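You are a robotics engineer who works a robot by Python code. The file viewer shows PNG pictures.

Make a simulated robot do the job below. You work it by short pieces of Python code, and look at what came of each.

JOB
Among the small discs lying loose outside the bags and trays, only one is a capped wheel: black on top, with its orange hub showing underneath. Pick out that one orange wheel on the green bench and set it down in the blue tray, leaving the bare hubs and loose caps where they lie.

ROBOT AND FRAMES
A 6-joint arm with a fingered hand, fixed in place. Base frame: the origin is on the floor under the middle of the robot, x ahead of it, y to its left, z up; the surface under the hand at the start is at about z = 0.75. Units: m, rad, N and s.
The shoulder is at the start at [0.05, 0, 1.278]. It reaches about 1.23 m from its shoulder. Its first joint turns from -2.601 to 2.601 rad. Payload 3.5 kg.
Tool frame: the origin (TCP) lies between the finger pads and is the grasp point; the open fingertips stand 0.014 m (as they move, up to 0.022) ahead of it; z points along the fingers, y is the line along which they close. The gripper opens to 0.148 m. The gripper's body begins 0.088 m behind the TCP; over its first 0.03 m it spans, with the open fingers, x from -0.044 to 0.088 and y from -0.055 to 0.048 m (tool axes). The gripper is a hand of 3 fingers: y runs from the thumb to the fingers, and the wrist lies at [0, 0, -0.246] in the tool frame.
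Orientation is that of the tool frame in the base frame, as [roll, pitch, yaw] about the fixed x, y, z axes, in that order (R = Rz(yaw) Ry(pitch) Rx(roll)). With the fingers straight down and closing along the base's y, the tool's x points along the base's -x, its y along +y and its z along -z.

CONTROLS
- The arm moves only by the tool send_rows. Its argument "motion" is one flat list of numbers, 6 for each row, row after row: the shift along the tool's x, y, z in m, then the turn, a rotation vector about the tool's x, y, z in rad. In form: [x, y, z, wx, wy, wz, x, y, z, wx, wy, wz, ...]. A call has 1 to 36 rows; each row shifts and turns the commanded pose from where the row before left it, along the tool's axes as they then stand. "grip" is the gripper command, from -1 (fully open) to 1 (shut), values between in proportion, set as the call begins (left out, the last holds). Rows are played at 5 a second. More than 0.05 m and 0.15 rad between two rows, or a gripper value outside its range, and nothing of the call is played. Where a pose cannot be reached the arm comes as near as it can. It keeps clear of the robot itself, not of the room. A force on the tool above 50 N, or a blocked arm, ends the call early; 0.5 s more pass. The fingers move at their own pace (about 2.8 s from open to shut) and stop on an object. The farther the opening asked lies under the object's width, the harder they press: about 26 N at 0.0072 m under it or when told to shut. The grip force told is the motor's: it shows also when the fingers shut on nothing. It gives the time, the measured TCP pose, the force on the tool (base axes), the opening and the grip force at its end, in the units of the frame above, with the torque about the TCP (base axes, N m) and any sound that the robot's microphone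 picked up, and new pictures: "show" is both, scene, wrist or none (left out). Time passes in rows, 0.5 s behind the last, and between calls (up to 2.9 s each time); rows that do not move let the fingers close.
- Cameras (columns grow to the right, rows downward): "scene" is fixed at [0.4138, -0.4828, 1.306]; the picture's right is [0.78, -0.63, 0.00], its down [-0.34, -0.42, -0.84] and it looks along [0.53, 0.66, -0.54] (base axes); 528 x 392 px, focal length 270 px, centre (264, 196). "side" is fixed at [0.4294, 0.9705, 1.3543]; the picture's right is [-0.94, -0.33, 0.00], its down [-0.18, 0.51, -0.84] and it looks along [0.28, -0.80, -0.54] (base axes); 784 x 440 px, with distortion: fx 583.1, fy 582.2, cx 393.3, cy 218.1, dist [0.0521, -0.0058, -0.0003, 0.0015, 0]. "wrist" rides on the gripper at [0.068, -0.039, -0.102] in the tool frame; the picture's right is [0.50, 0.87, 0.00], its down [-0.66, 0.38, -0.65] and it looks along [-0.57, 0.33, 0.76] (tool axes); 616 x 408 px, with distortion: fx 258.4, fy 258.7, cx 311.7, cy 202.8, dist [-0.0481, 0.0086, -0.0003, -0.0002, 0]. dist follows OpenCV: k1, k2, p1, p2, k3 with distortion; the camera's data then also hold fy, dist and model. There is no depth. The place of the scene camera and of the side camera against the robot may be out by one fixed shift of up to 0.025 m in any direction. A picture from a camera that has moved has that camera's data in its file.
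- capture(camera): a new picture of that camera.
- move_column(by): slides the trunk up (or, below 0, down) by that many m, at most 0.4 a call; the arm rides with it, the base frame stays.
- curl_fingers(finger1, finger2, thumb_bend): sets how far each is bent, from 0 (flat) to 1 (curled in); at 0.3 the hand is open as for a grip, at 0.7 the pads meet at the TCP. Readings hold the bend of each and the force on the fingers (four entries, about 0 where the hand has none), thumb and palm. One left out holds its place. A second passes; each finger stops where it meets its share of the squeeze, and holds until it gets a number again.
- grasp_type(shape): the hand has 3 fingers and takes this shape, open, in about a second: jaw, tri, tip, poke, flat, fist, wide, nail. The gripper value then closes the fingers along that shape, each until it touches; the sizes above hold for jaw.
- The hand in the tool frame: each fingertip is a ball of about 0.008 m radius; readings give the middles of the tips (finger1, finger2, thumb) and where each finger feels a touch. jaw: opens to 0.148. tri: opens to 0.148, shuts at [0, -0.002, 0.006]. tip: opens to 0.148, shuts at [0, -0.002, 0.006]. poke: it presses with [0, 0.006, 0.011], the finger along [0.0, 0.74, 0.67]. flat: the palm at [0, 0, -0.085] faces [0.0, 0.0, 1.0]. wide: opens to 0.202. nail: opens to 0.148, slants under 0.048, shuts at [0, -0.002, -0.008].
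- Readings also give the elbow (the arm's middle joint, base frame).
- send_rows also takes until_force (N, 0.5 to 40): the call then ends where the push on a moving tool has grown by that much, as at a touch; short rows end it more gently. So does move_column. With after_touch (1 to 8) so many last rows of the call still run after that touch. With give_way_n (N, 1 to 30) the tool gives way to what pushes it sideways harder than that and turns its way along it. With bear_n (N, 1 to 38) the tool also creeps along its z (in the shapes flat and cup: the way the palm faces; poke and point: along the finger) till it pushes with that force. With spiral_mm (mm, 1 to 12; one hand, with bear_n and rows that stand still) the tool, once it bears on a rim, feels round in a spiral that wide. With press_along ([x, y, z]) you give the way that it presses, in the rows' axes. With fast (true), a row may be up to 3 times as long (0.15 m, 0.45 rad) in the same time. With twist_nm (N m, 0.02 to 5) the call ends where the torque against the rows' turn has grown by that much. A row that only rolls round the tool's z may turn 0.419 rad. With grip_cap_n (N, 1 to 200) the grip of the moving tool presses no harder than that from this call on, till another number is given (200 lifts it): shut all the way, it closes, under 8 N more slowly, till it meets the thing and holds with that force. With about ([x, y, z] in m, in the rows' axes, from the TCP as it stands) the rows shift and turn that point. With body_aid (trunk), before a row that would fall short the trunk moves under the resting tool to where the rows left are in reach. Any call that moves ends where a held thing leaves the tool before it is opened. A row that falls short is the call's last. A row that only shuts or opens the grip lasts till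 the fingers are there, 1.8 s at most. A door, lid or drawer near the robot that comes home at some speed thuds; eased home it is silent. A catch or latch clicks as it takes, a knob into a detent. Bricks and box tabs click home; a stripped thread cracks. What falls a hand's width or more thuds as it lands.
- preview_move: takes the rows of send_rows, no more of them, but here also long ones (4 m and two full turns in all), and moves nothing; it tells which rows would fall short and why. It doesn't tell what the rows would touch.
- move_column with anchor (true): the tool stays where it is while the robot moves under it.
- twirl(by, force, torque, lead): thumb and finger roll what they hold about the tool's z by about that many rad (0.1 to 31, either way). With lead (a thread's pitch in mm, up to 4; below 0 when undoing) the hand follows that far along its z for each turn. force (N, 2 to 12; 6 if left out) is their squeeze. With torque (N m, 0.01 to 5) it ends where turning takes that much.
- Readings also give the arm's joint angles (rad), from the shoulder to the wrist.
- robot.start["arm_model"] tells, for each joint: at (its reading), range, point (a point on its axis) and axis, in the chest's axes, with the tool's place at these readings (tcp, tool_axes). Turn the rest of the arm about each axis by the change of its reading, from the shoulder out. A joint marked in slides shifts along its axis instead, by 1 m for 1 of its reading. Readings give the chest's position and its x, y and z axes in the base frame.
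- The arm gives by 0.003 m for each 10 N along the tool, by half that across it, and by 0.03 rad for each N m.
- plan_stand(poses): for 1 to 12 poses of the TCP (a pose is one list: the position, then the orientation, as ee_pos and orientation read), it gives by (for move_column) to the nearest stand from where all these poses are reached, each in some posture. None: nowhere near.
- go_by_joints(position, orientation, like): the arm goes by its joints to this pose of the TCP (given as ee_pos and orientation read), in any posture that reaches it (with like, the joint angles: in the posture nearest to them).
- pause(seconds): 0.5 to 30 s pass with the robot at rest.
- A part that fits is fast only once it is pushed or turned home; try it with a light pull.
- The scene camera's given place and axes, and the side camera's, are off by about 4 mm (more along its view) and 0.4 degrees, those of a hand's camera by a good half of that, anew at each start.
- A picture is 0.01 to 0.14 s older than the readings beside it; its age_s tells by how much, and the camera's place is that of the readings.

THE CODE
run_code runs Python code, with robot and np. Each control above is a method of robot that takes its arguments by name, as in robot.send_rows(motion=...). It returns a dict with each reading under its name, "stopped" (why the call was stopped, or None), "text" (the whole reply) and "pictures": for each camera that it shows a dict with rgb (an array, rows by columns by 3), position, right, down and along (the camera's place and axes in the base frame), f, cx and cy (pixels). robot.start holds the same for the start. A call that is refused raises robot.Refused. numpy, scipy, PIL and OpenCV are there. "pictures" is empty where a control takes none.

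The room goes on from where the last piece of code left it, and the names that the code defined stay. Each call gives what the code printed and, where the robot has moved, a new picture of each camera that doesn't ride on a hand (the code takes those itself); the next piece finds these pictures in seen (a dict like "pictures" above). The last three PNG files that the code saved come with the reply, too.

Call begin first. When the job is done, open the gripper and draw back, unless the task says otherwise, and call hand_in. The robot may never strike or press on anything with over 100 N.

Request:
begin()

```text
The code runs in /workdir/runs/start0.
time: 0.0
ee_pos: [0.7126, -0.0057, 1.0329]
orientation: [-3.141, 0.003, -3.14]
ft_force: [0.7, -0.8, -0.1]
wrist_torque: [-0.02, 0.05, 0.0]
opening: 0.1479
gripper_force: 0.0
shape: jaw
bend: [0.3, 0.3, 0.3]
finger forces: [0.0, 0.0, 0.1, 0.0, 0.0, 0.1]
fingertips: [[0.0699, 0.0403, 0.0057], [-0.0709, 0.0412, 0.0063], [-0.0003, -0.0819, 0.0059]]
joint angles: [0.009, 0.0, 0.112, 0.112, 0.0, -1.569, -1.581]
elbow: [0.6158, -0.0055, 1.2753]
trunk travel left (down, up): [-0.793, 0.177]
chest position: [0.0002, -0.0005, 1.2783]
chest axes: [[1.0, -0.0002, 0.0], [0.0002, 1.0, -0.0001], [0.0, 0.0001, 1.0]]
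at 0 s; pictures: scene, side
```

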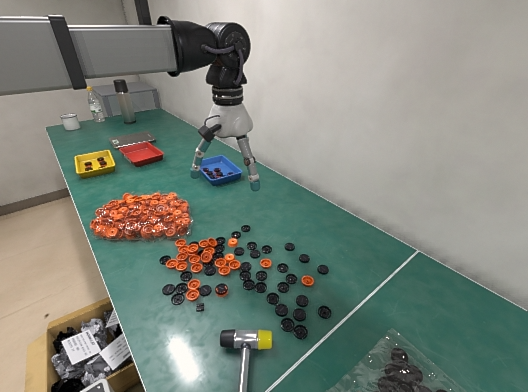

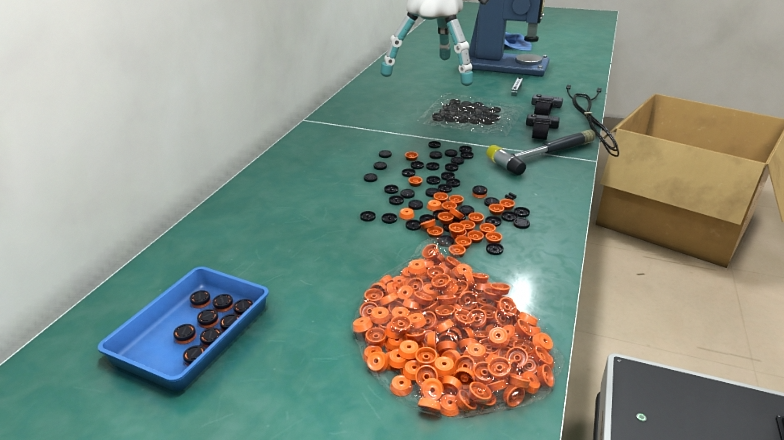

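```python
from PIL import Image
import cv2
print(robot.start.keys())
for k,v in robot.start['pictures'].items():
    print(k,{a:b for a,b in v.items() if a!='rgb'})
print(robot.start['arm_model'])
r=robot.capture(camera='wrist')
print(r['text'])
w=r['pictures']['wrist']
print({a:b for a,b in w.items() if a!='rgb'})
def sv(img,name,s=1,box=None):
    im=Image.fromarray(np.asarray(img).astype(np.uint8))
    if box: im=im.crop(box)
    im=im.resize((int(im.width*s),int(im.height*s)),Image.LANCZOS)
    im.save(name)
sv(w['rgb'],'w.png',2)
sv(robot.start['pictures']['scene']['rgb'],'sc.png',5,(140,210,350,350))
sv(robot.start['pictures']['side']['rgb'],'si.png',5,(340,130,560,270))
```

```text
dict_keys(['stopped', 'text', 'time', 'ee_pos', 'orientation', 'ft_force', 'wrist_torque', 'opening', 'gripper_force', 'shape', 'bend', 'finger forces', 'fingertips', 'joint angles', 'elbow', 'trunk travel left (down, up)', 'chest position', 'chest axes', 'pictures', 'arm_model'])
scene {'position': array([ 0.4138, -0.4828,  1.306 ]), 'right': array([ 0.7804, -0.6253,  0.    ]), 'down': array([-0.3385, -0.4225, -0.8408]), 'along': array([ 0.5257,  0.6561, -0.5414]), 'f': 270.2, 'cx': 264.0, 'cy': 196.0, 'age_s': 0.04}
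wrist {'position': array([ 0.6442, -0.0453,  1.1339]), 'right': array([-4.999e-01,  8.661e-01, -5.000e-04]), 'down': array([0.654 , 0.3779, 0.6553]), 'along': array([ 0.5678,  0.3272, -0.7554]), 'f': 258.4, 'cx': 311.7, 'cy': 202.8, 'fy': 258.7, 'dist': array([-0.0481,  0.0086, -0.0003, -0.0002,  0.    ]), 'model': 'radial', 'age_s': 0.041}
side {'position': array([0.4294, 0.9705, 1.3543]), 'right': array([-0.9439, -0.3303,  0.    ]), 'down': array([-0.1774,  0.5068, -0.8436]), 'along': array([ 0.2787, -0.7963, -0.537 ]), 'f': 583.1, 'cx': 393.3, 'cy': 218.1, 'fy': 582.2, 'dist': array([ 0.0521, -0.0058, -0.0003,  0.0015,  0.    ]), 'model': 'radial', 'age_s': 0.045}
{'at': [0.0096, 0.0, 0.11135, 0.11135, 0.00052, -1.5694, -1.58057], 'range': [[-2.56563, 2.56563], [0.0, 0.0], [0.0, 0.27925], [0.0, 0.27925], [-2.86234, 2.86234], [-2.00713, 2.00713], [-3.00197, 3.00197]], 'point': [[0.05, -0.0001, -0.1099], [0.05, -0.0001, 0.0001], [0.4813, -0.0042, 0.0001], [0.6127, -0.0054, 0.0001], [0.6127, -0.0054, 0.0001], [0.7127, -0.0064, 0.0001], [0.7127, -0.0064, -0.0649]], 'axis': [[0.0, 0.0001, -1.0], [0.0, 0.0, 0.0], [1.0, -0.0095, 0.0], [1.0, -0.0095, 0.0], [1.0, -0.0095, 0.0], [-0.0095, -1.0, -0.0006], [0.0014, 0.0005, -1.0]], 'slides': [False, False, True, True, False, False, False], 'tcp': [0.713, -0.0063, -0.2456], 'tool_axes': [[-1.0, -0.0003, -0.0014], [-0.0003, 1.0, 0.0005], [0.0014, 0.0005, -1.0]]}
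taken
{'position': array([ 0.6442, -0.0453,  1.1339]), 'right': array([-4.999e-01,  8.661e-01, -5.000e-04]), 'down': array([0.654 , 0.3779, 0.6553]), 'along': array([ 0.5678,  0.3272, -0.7554]), 'f': 258.4, 'cx': 311.7, 'cy': 202.8, 'fy': 258.7, 'dist': array([-0.0481,  0.0086, -0.0003, -0.0002,  0.    ]), 'model': 'radial', 'age_s': 0.041}
at 0 s; pictures: w.png, sc.png, si.png
```

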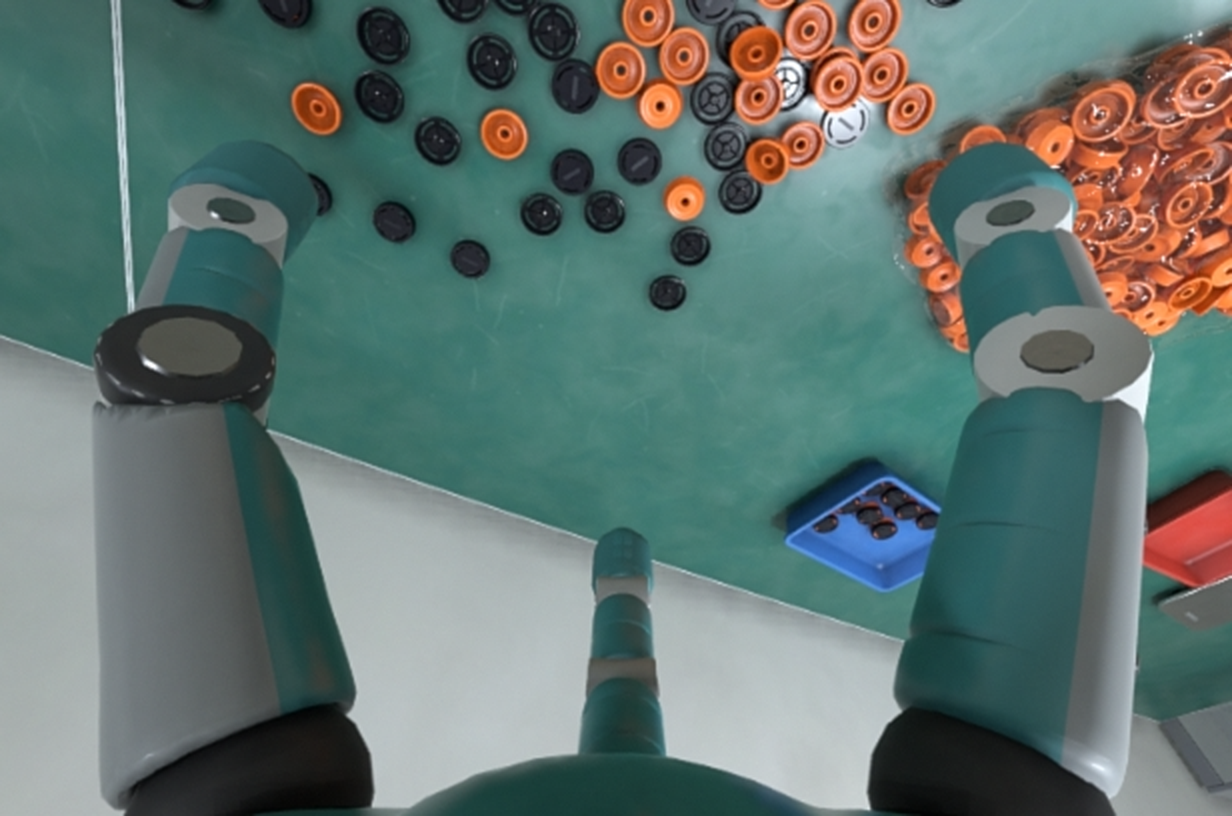

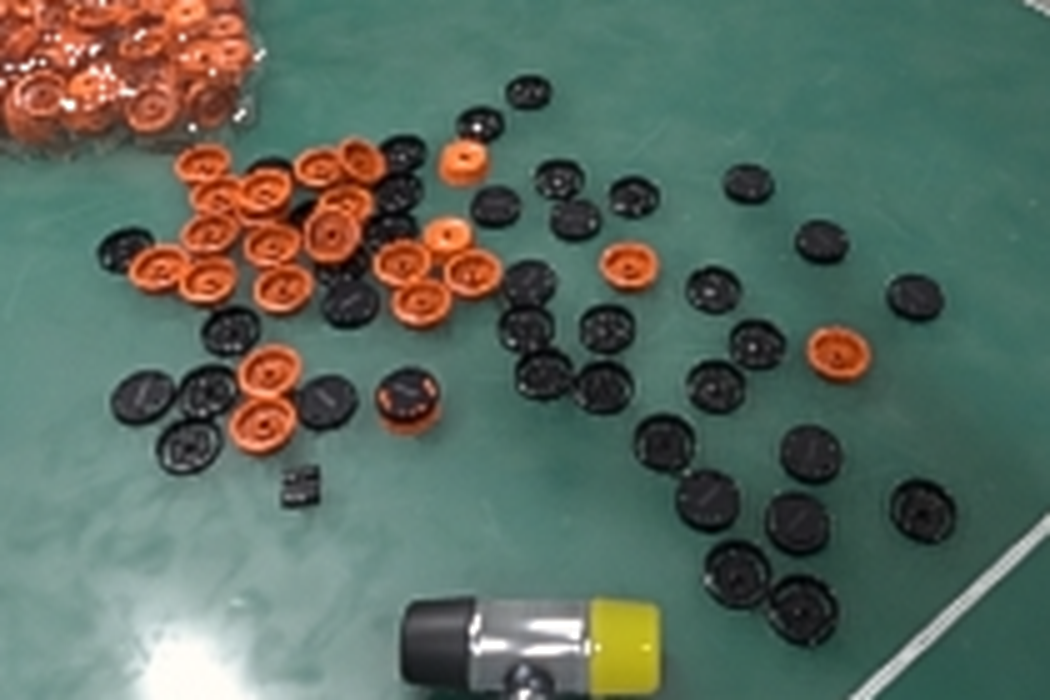

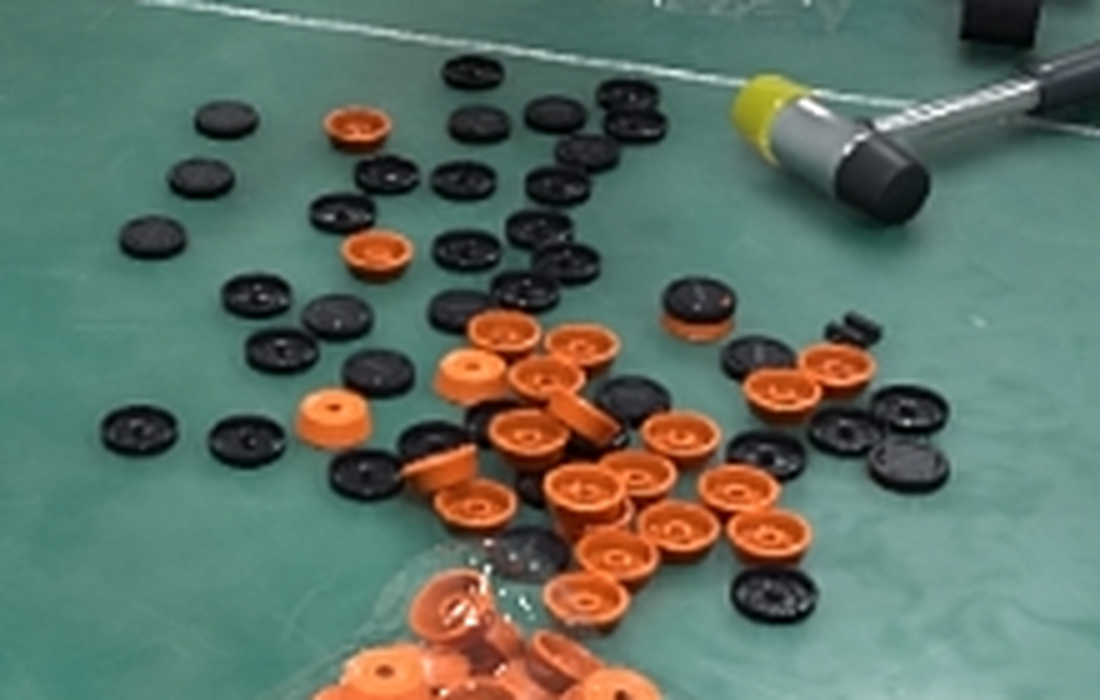

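```python
from scipy.spatial.transform import Rotation as Rot
def ray(c,u,v):
    K=np.array([[c['f'],0,c['cx']],[0,c.get('fy',c['f']),c['cy']],[0,0,1.]])
    d=np.array(c.get('dist',np.zeros(5)),float)
    p=cv2.undistortPoints(np.array([[[u,v]]],float),K,d)[0,0]
    r=p[0]*np.array(c['right'])+p[1]*np.array(c['down'])+np.array(c['along'])
    return np.array(c['position'],float),r/np.linalg.norm(r)
def onz(c,u,v,z):
    o,d=ray(c,u,v); return o+d*(z-o[2])/d[2]
def tri(obs):
    A=np.zeros((3,3));b=np.zeros(3)
    rs=[ray(*o) for o in obs]
    for o,d in rs:
        M=np.eye(3)-np.outer(d,d);A+=M;b+=M@o
    p=np.linalg.solve(A,b)
    return p,[np.linalg.norm(np.cross(p-o,d)) for o,d in rs]
def proj(c,p):
    K=np.array([[c['f'],0,c['cx']],[0,c.get('fy',c['f']),c['cy']],[0,0,1.]])
    d=np.array(c.get('dist',np.zeros(5)),float)
    q=np.array([c['right'],c['down'],c['along']])@(np.array(p)-c['position'])
    return cv2.projectPoints(q.reshape(1,3),np.zeros(3),np.zeros(3),K,d)[0].ravel()
S0=robot.start['pictures']['scene'];D0=robot.start['pictures']['side'];W0=w
print(tri([(S0,221.6,288.4),(D0,479.8,189.4)]))
print(onz(S0,221.6,288.4,.765),onz(D0,479.8,189.4,.765))
# lone orange hubs
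print(tri([(S0,140+838/5,210+350/5),(D0,340+357/5,130+124/5),(W0,158,54)]))
print(tri([(S0,140+629/5,210+263/5),(D0,340+377/5,130+250/5),(W0,252,66.5)]))
print(tri([(S0,140+464/5,210+157/5),(D0,340+334/5,130+407/5),(W0,342,100)]))
for u,v in [(98,347),(197,267),(269,289),(178,384)]:
    print(onz(D0,u,v,.785))
sv(D0['rgb'],'si.png',5,(85,250,285,400))
sv(S0['rgb'],'sc.png',10,(185,145,255,195))
```

```text
(array([ 0.60596685, -0.07831937,  0.75656127]), [np.float64(0.0015258080909297434), np.float64(0.001525808090930028)])
[ 0.60142564 -0.08485236  0.765     ] [ 0.60504275 -0.06437348  0.765     ]
(array([ 0.79602517, -0.18878605,  0.7537994 ]), [np.float64(0.005343302515089864), np.float64(0.004859359993251089), np.float64(0.009486823143270495)])
(array([ 0.75023985, -0.07502424,  0.75380545]), [np.float64(0.005666347183620629), np.float64(0.0047095876367971665), np.float64(0.009341719962533617)])
(array([0.72681306, 0.05378021, 0.75482204]), [np.float64(0.006720321515593227), np.float64(0.004380056575036359), np.float64(0.009804588269104212)])
[0.99133655 0.55987606 0.785     ]
[0.97308689 0.36773679 0.785     ]
[0.83708717 0.37899255 0.785     ]
[0.85105599 0.5795433  0.785     ]
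at 0 s; pictures: si.png, sc.png
```

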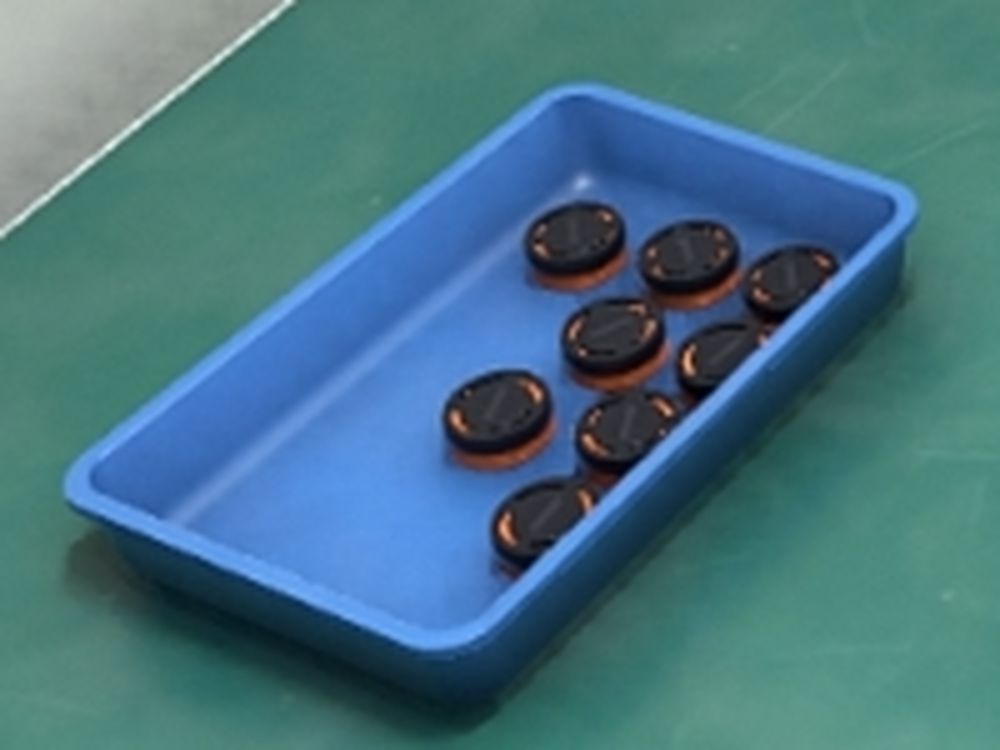

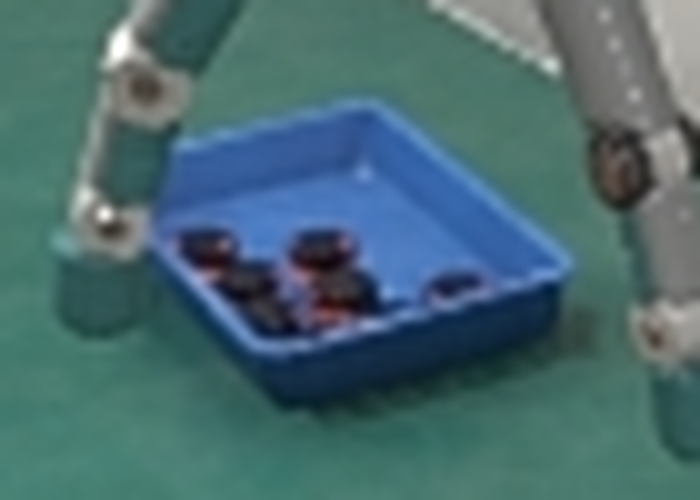

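```python
last=robot.start
def pose(r=None):
    r=r or last
    return np.array(r['ee_pos'],float),Rot.from_euler('xyz',r['orientation'])
def Rdown(yaw=0.):
    return Rot.from_euler('z',yaw)*Rot.from_matrix(np.diag([-1.,1,-1]))
def rows_to(p,R,step=0.03,astep=0.1,frm=None):
    p0,R0=frm or pose()
    p=np.array(p,float)
    rv=(R0.inv()*R).as_rotvec()
    n=int(max(1,np.ceil(np.linalg.norm(p-p0)/step),np.ceil(np.linalg.norm(rv)/astep)))
    rows=[];Rc=R0
    for i in range(n):
        rows+=list(Rc.inv().apply((p-p0)/n))+list(rv/n)
        Rc=Rc*Rot.from_rotvec(rv/n)
    return [float(x) for x in rows]
def brief(r):
    for k in ['stopped','time','ee_pos','orientation','ft_force','opening','gripper_force','finger forces','fingertips']:
        print(k,r.get(k),end=' | ')
    print()
def goto(p,R,step=0.03,astep=0.1,pad=1,**kw):
    global last
    m=rows_to(p,R,step,astep)+[0.]*6*pad
    last=robot.send_rows(motion=m,**kw)
    return last
def wcap(name=None,s=2):
    c=robot.capture(camera='wrist')['pictures']['wrist']
    if name: sv(c['rgb'],name,s)
    return c
print(robot.preview_move(motion=rows_to([0.59,-0.085,0.90],Rdown()))['text'])
r=goto([0.59,-0.085,0.90],Rdown())
print(r['text'])
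W1=wcap('w.png')
```

```text
would fall short: row 1, 2, 3, 4, 5, 6, 7 (row 1: the arm can't take that pose from this posture; short by 0.027 m and 0.0 rad; no clear posture reaches the last pose from here; with body_aid the robot looks for a place from which the rows are in reach)
fingertips at the last pose, as now bent (base frame): [[0.519, -0.044, 0.894], [0.661, -0.044, 0.894], [0.59, -0.167, 0.894]]
time: 0.5
ee_pos: [0.712, -0.007, 1.0323]
orientation: [-3.141, 0.003, -3.14]
ft_force: [0.0, 0.2, 0.1]
wrist_torque: [-0.03, -0.04, 0.01]
opening: 0.1479
gripper_force: 0.1
shape: jaw
bend: [0.3, 0.3, 0.3]
finger forces: [0.0, 0.0, 0.0, 0.0, 0.1, 0.1]
fingertips: [[0.0699, 0.0403, 0.0057], [-0.0709, 0.0412, 0.0063], [-0.0003, -0.0819, 0.0059]]
joint angles: [0.01, 0.0, 0.112, 0.112, 0.0, -1.569, -1.581]
elbow: [0.6127, -0.0071, 1.2784]
out of reach, approached as far as the arm can: row 1 (row 1: the arm can't take that pose from this posture; short by 0.027 m and 0.0 rad)
joints allow a turn about the tool's z of: [4.538, -1.396]
trunk travel left (down, up): [-0.793, 0.177]
chest position: [0.0002, -0.0006, 1.2783]
chest axes: [[1.0, 0.0, 0.0], [0.0, 1.0, 0.0], [0.0, 0.0, 1.0]]
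at 0 s; pictures: scene, side, w.png
```

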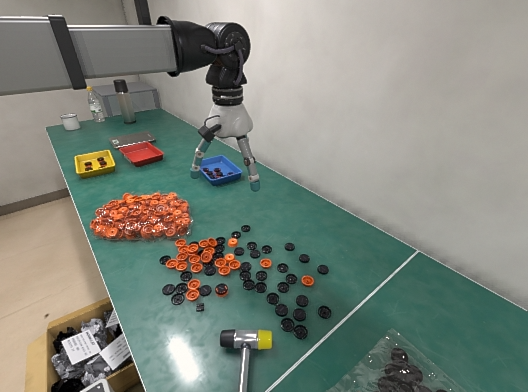

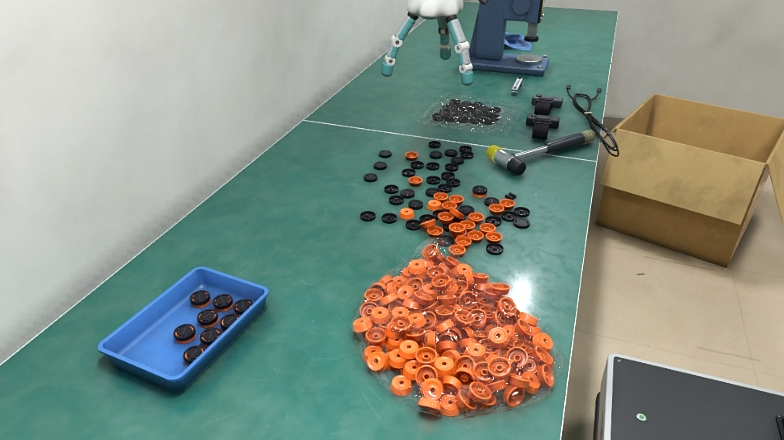

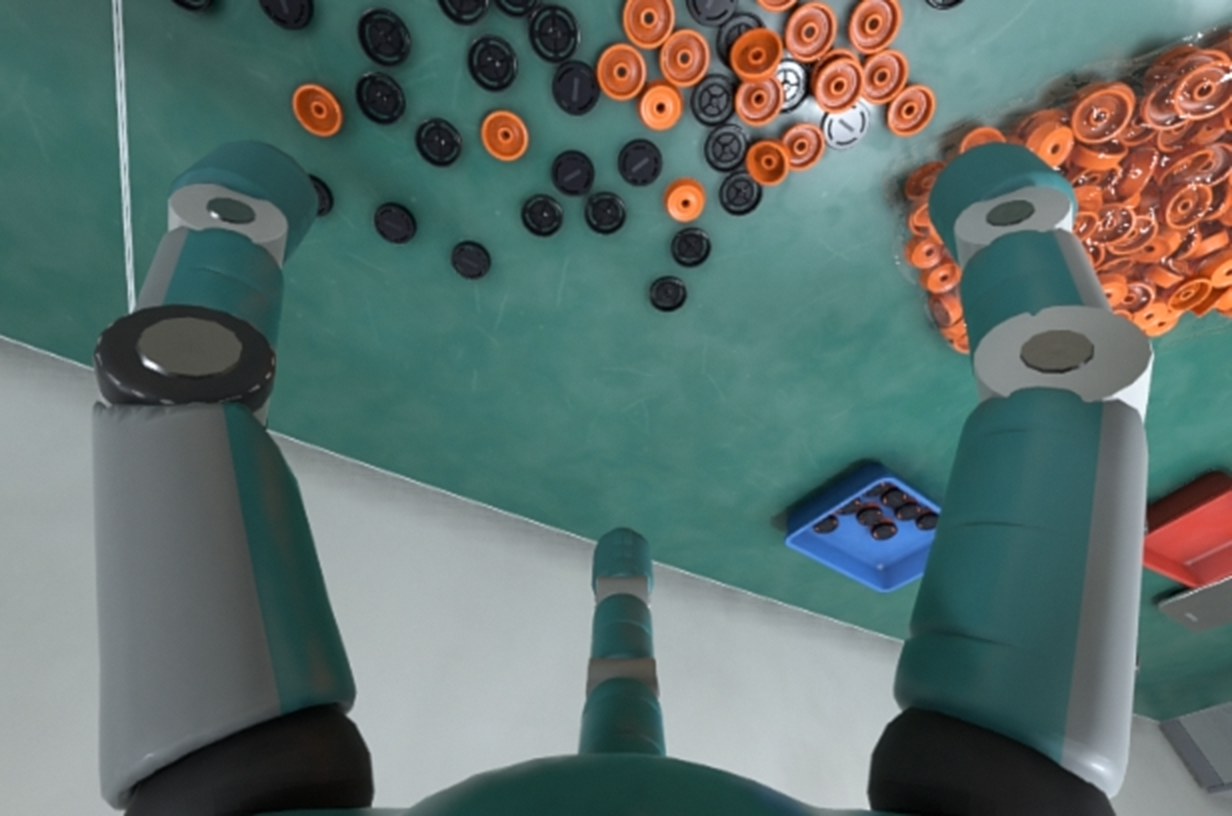

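```python
z=pose()[0][2]
print(robot.preview_move(motion=rows_to([0.59,-0.085,z],Rdown()))['text'])
r=goto([0.59,-0.085,z],Rdown()); brief(r)
Wa=wcap()
last=robot.move_column(by=-0.13); print(last['text'])
W1=wcap('w.png')
```

```text
every row is in reach
fingertips at the last pose, as now bent (base frame): [[0.519, -0.043, 1.027], [0.661, -0.044, 1.027], [0.59, -0.167, 1.027]]
stopped None | time 2.1 | ee_pos [0.5901, -0.0852, 1.0319] | orientation [3.14, 0.003, -3.14] | ft_force [0.7, 0.3, 0.0] | opening 0.1479 | gripper_force 0.2 | finger forces [0.0, 0.0, 0.0, 0.0, 0.0, 0.0] | fingertips [[0.0699, 0.0403, 0.0057], [-0.0709, 0.0412, 0.0063], [-0.0003, -0.0819, 0.0059]] | 
time: 4.1
ee_pos: [0.5903, -0.0848, 0.9019]
orientation: [-3.141, 0.003, -3.14]
ft_force: [-0.8, -0.4, -0.7]
wrist_torque: [0.0, 0.02, -0.01]
opening: 0.1479
gripper_force: 0.1
shape: jaw
bend: [0.3, 0.3, 0.3]
finger forces: [0.0, 0.0, 0.0, 0.1, 0.0, 0.0]
fingertips: [[0.0699, 0.0403, 0.0057], [-0.0709, 0.0412, 0.0063], [-0.0003, -0.0819, 0.0059]]
joint angles: [0.157, 0.0, 0.054, 0.054, 0.0, -1.569, -1.728]
elbow: [0.4913, -0.0675, 1.1468]
trunk travel left (down, up): [-0.663, 0.307]
chest position: [-0.0007, 0.0002, 1.1474]
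chest axes: [[1.0, 0.0, 0.0], [0.0, 1.0, 0.0], [0.0, 0.0, 1.0]]
at 4 s; pictures: scene, side, w.png
```

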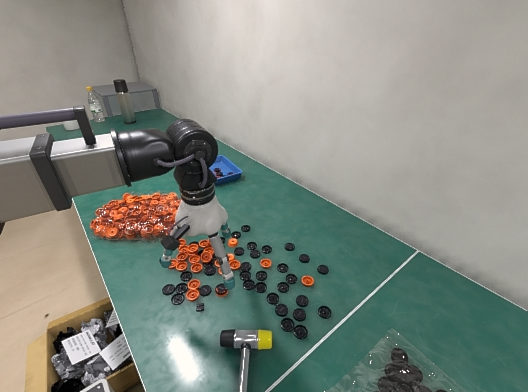

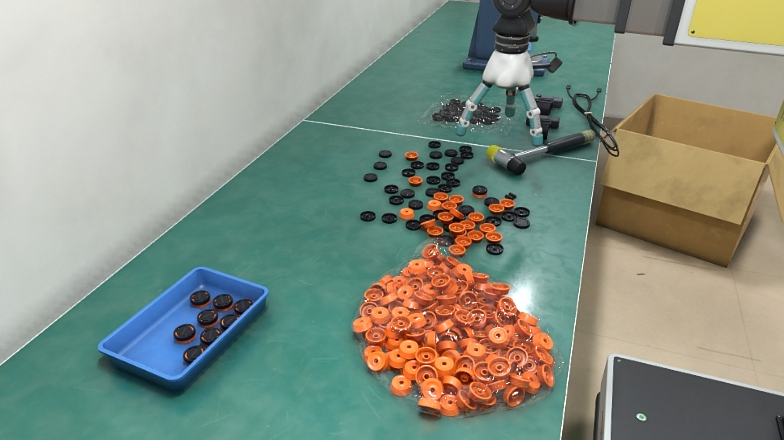

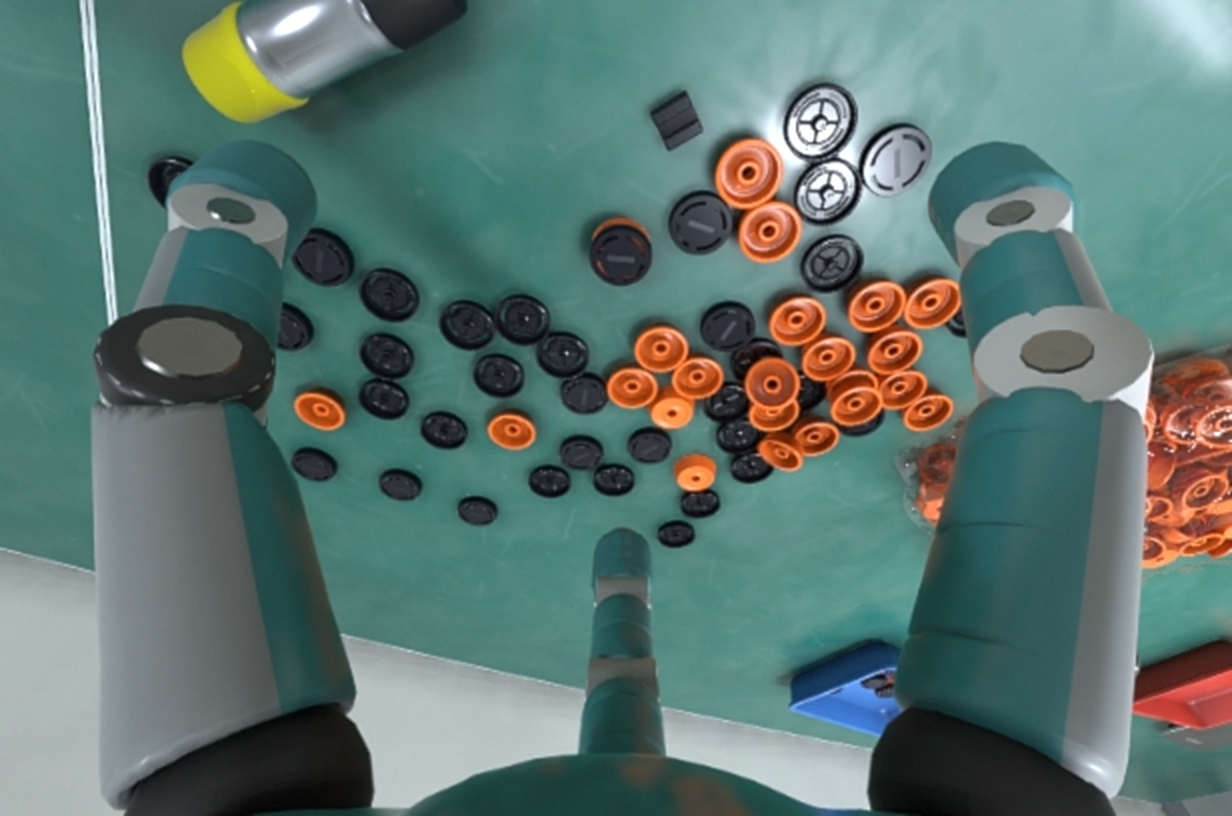

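```python
def rect(c,x0,x1,y0,y1,z,res=0.00025,grid=0.01,name=None,marks=()):
    # picture: up = +x, left = +y
    xs=np.arange(x1,x0,-res);ys=np.arange(y1,y0,-res)
    X,Y=np.meshgrid(xs,ys,indexing='ij')
    P=np.stack([X,Y,np.full_like(X,z)],-1).reshape(-1,3)
    q=(P-c['position'])@np.array([c['right'],c['down'],c['along']]).T
    a=q[:,0]/q[:,2];b=q[:,1]/q[:,2]
    d=np.array(c.get('dist',np.zeros(5)),float);r2=a*a+b*b
    k=1+d[0]*r2+d[1]*r2**2+d[4]*r2**3
    a2=a*k+2*d[2]*a*b+d[3]*(r2+2*a*a);b2=b*k+d[2]*(r2+2*b*b)+2*d[3]*a*b
    u=(a2*c['f']+c['cx']).reshape(X.shape).astype(np.float32);v=(b2*c.get('fy',c['f'])+c['cy']).reshape(X.shape).astype(np.float32)
    im=cv2.remap(np.asarray(c['rgb']).astype(np.uint8),u,v,cv2.INTER_CUBIC)
    ov=im.copy()
    if grid:
        for x in np.arange(np.ceil(x0/grid)*grid,x1,grid):
            i=int(round((x1-x)/res));cv2.line(ov,(0,i),(im.shape[1],i),(255,255,255),1);cv2.putText(im,'%.2f'%x,(2,i-2),0,.4,(255,255,0),1);cv2.putText(ov,'%.2f'%x,(2,i-2),0,.4,(255,255,0),1)
        for y in np.arange(np.ceil(y0/grid)*grid,y1,grid):
            j=int(round((y1-y)/res));cv2.line(ov,(j,0),(j,im.shape[0]),(255,255,255),1);cv2.putText(im,'%.2f'%y,(j+2,12),0,.4,(255,255,0),1);cv2.putText(ov,'%.2f'%y,(j+2,12),0,.4,(255,255,0),1)
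        im=cv2.addWeighted(im,.75,ov,.25,0)
    for m in marks:
        cv2.circle(im,(int((y1-m[1])/res),int((x1-m[0])/res)),int(m[2]/res),(255,0,255),1)
    if name: Image.fromarray(im).save(name)
    return im
rect(W1,0.52,0.70,-0.17,0.01,0.762,res=0.0002,name='r1.png')
rect(Wa,0.52,0.70,-0.17,0.01,0.762,res=0.0002,name='ra.png')
sv(W1['rgb'],'w.png',8,(270,70,400,180))
```

```text
at 4 s; pictures: r1.png, ra.png, w.png
```

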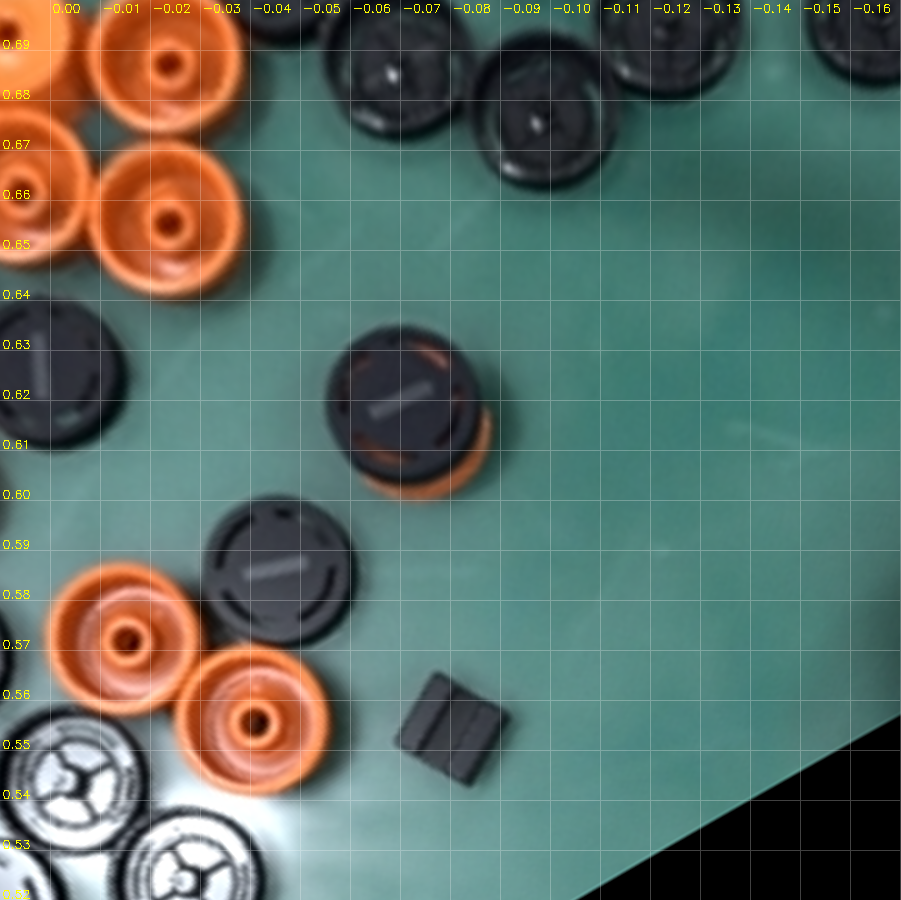

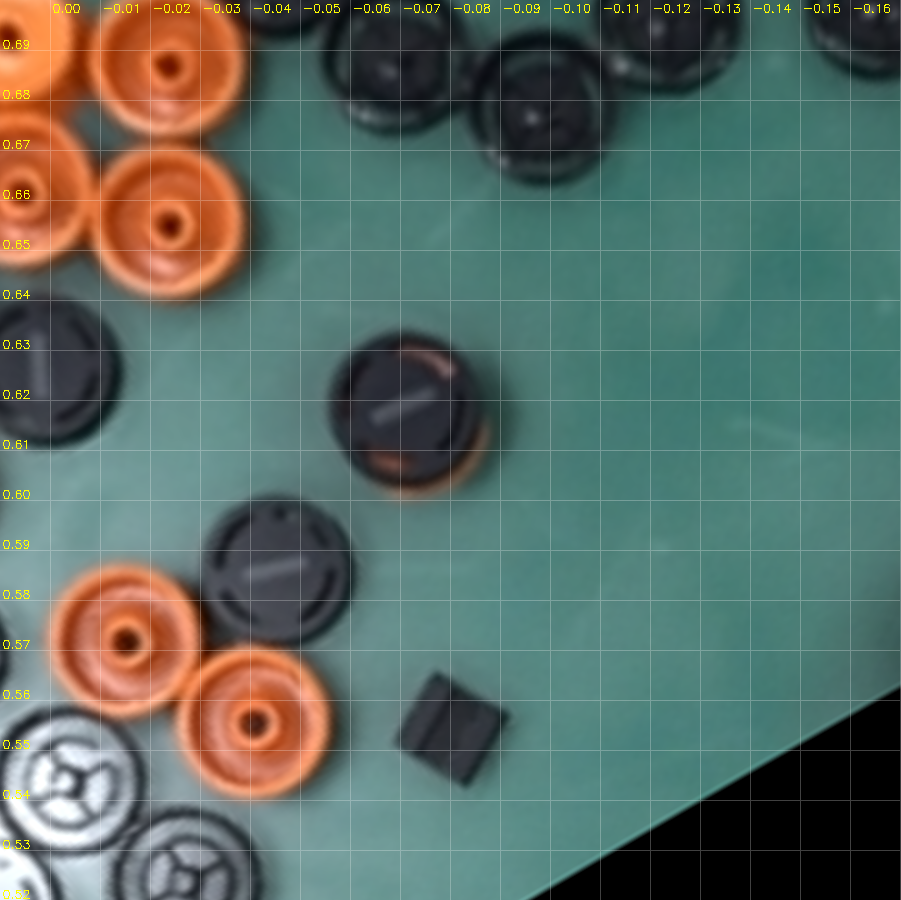

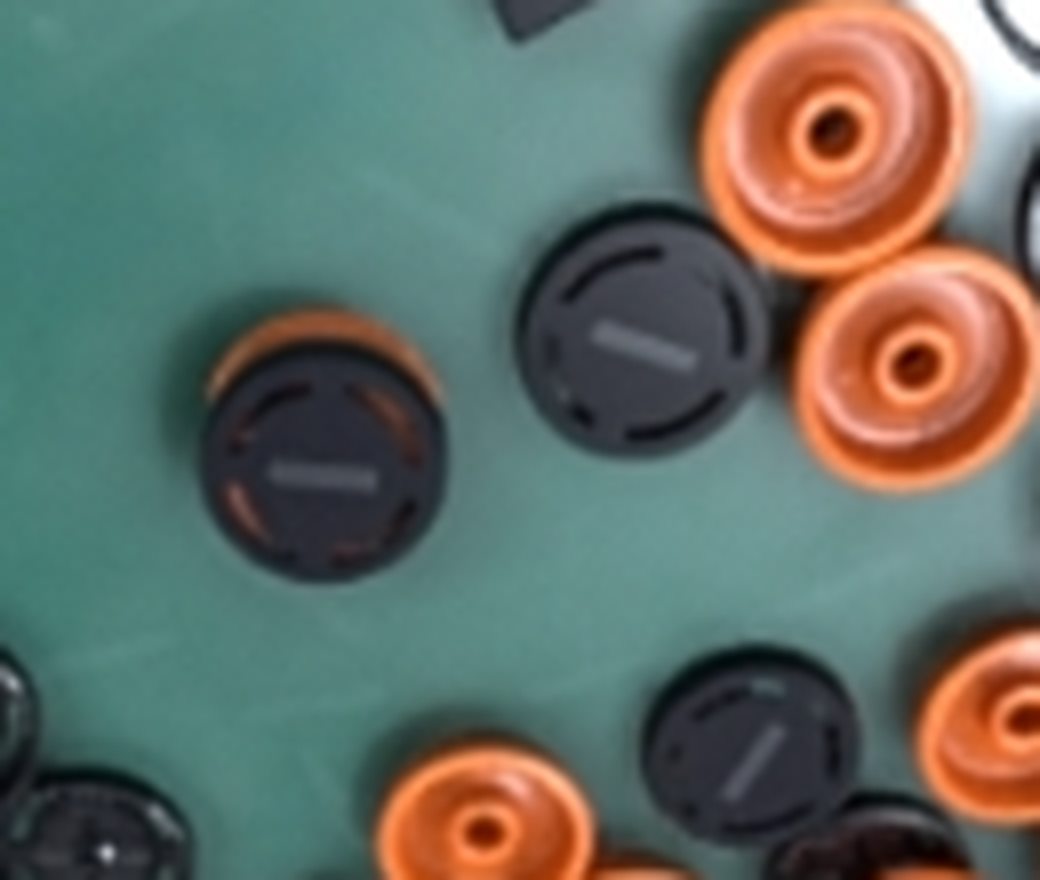

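```python
def inv_rect(j,i,x1,y1,res,z): return np.array([x1-i*res,y1-j*res,z])
pa=proj(Wa,inv_rect(405,406,.70,.01,.0002,.762));p1=proj(W1,inv_rect(401,400,.70,.01,.0002,.762))
print(tri([(Wa,*pa),(W1,*p1)]))
print(robot.preview_move(motion=[0,0,0.004,0,0,0]*3)['text'])
last=robot.grasp_type(shape='tri'); brief(last)
YAW=np.radians(48)
z=pose()[0][2]
print(robot.preview_move(motion=rows_to([0.617,-0.072,z],Rdown(YAW)))['text'])
r=goto([0.617,-0.072,z],Rdown(YAW),grip=0.40,pad=4); print(r['text'])
W2=wcap('w.png')
rect(W2,0.52,0.70,-0.17,0.01,0.766,res=0.0002,name='r1.png')
```

```text
(array([ 0.61641012, -0.07224333,  0.77089955]), [np.float64(2.537328291232552e-05), np.float64(2.5373282912272645e-05)])
would fall short: row 1, 2, 3 (row 1: the arm can't take that pose from this posture; short by 0.004 m and 0.0 rad; no clear posture reaches the last pose from here; with body_aid the robot looks for a place from which the rows are in reach)
fingertips at the last pose, as now bent (base frame): [[0.519, -0.044, 0.885], [0.661, -0.044, 0.884], [0.59, -0.167, 0.884]]
stopped None | time 5.0 | ee_pos [0.5903, -0.0848, 0.9019] | orientation [-3.141, 0.003, -3.14] | ft_force [-0.2, -0.9, -0.7] | opening 0.1479 | gripper_force 0.0 | finger forces [0.0, 0.1, 0.1, 0.0, 0.1, 0.0] | fingertips [[0.0699, 0.0403, 0.0057], [-0.0709, 0.0412, 0.0063], [-0.0003, -0.0819, 0.0059]] | 
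every row is in reach
fingertips at the last pose, as now bent (base frame): [[0.539, -0.098, 0.897], [0.634, 0.007, 0.896], [0.678, -0.128, 0.896]]
time: 7.6
ee_pos: [0.6167, -0.0729, 0.9022]
orientation: [3.141, -0.001, -2.31]
ft_force: [0.0, 0.1, 0.0]
mean force: [-0.2, -0.03, -0.11]
wrist_torque: [0.02, -0.03, 0.02]
opening: 0.0447
gripper_force: 0.1
shape: tri
bend: [0.58, 0.58, 0.58]
finger forces: [0.0, 0.1, 0.0, 0.0, 0.1, 0.0]
fingertips: [[0.0257, 0.015, 0.0061], [-0.0245, 0.0149, 0.006], [0.0004, -0.0306, 0.0059]]
joint angles: [0.127, 0.0, 0.066, 0.066, -0.002, -1.573, -2.531]
elbow: [0.518, -0.0586, 1.1498]
joints allow a turn about the tool's z of: [5.411, -0.349]
trunk travel left (down, up): [-0.663, 0.307]
chest position: [-0.0007, 0.0002, 1.1475]
chest axes: [[1.0, 0.0, 0.0], [0.0, 1.0, 0.0], [0.0, 0.0, 1.0]]
at 8 s; pictures: scene, side, w.png, r1.png
```

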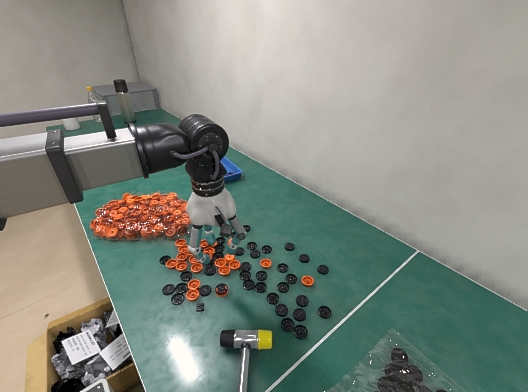

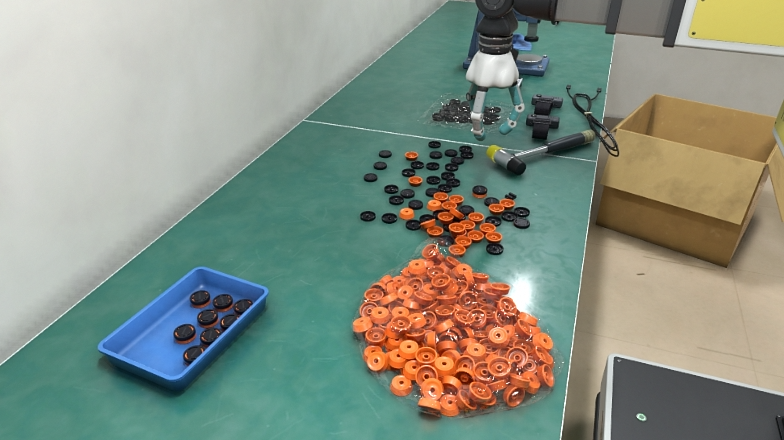

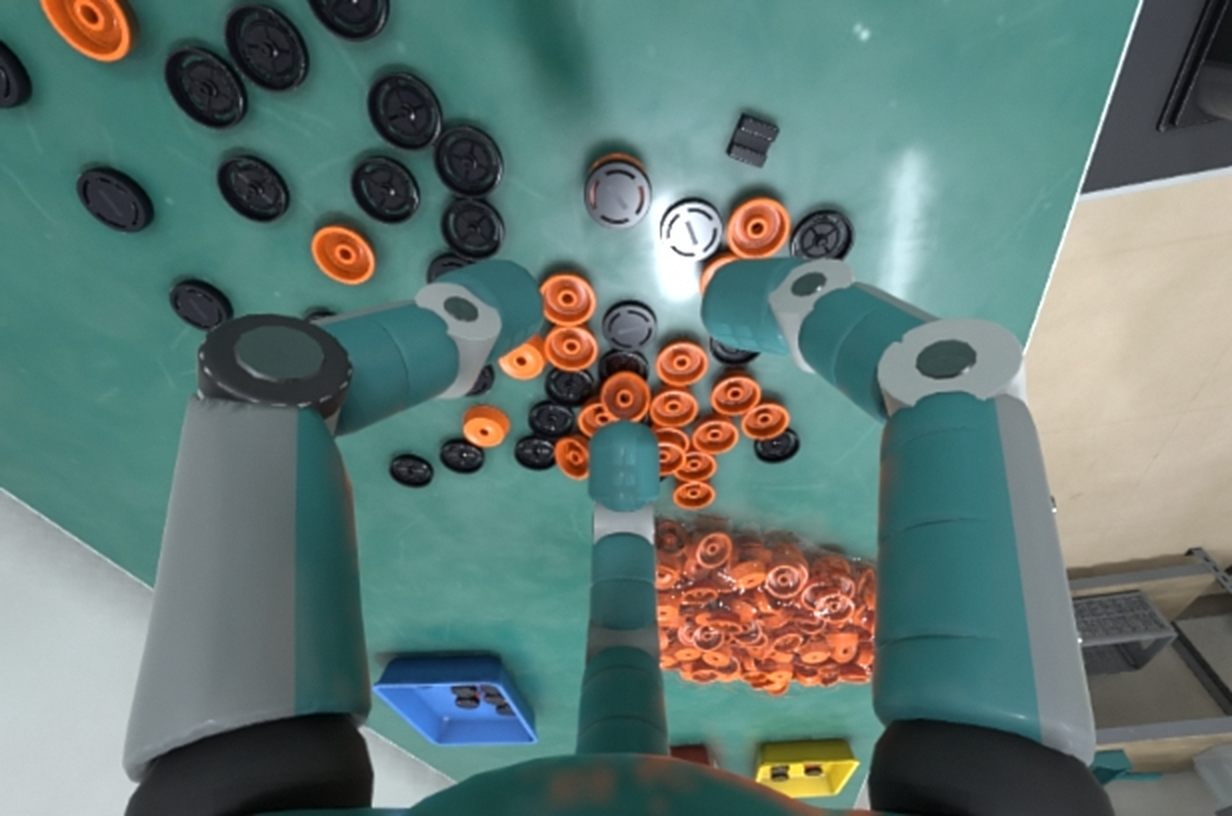

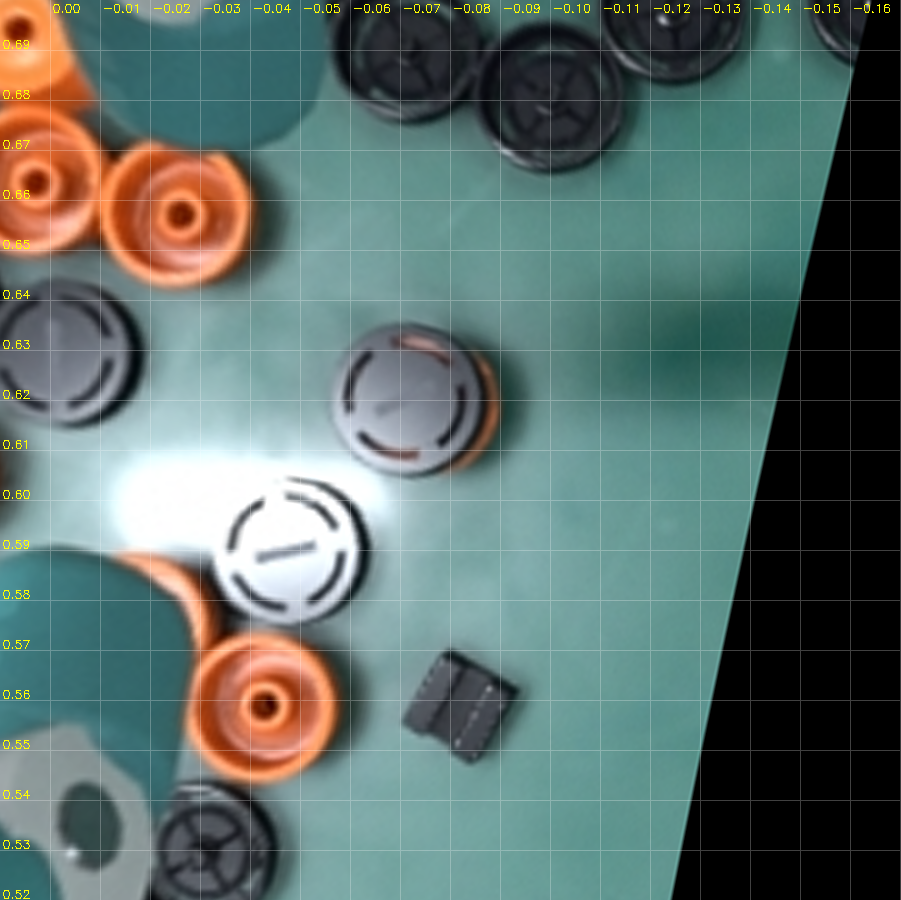

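```python
last=robot.move_column(by=-0.05); brief(last)
W3=wcap()
last=robot.move_column(by=-0.045); brief(last)
W4=wcap('w.png')
rect(W3,0.57,0.67,-0.12,-0.02,0.768,res=0.000125,name='r3.png')
rect(W4,0.57,0.67,-0.12,-0.02,0.768,res=0.000125,name='r4.png')
p,R=pose()
for t in last['fingertips']:
    q=p+R.apply(t); print(q,proj(W4,q)*2)
```

```text
stopped None | time 8.8 | ee_pos [0.6169, -0.0721, 0.8523] | orientation [3.141, -0.001, -2.31] | ft_force [0.0, 0.1, 0.8] | opening 0.0448 | gripper_force 0.1 | finger forces [0.1, 0.0, 0.0, 0.1, 0.0, 0.0] | fingertips [[0.0257, 0.015, 0.0061], [-0.0264, 0.0148, 0.0055], [0.0004, -0.0306, 0.0059]] | 
stopped None | time 9.8 | ee_pos [0.6169, -0.0725, 0.8064] | orientation [3.141, -0.001, -2.31] | ft_force [0.0, 0.3, 0.4] | opening 0.0448 | gripper_force 0.0 | finger forces [0.0, 0.0, 0.0, 0.0, 0.0, 0.1] | fingertips [[0.0257, 0.015, 0.0061], [-0.0264, 0.0148, 0.0055], [0.0004, -0.0306, 0.0059]] | 
[ 0.58849408 -0.081389    0.80033459] [736.60372278 309.00152007]
[ 0.62374228 -0.04302138  0.80088237] [627.00202702 443.95805336]
[ 0.63923751 -0.09341283  0.80048227] [519.11146505 306.44380611]
at 10 s; pictures: scene, side, w.png, r3.png, r4.png
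```

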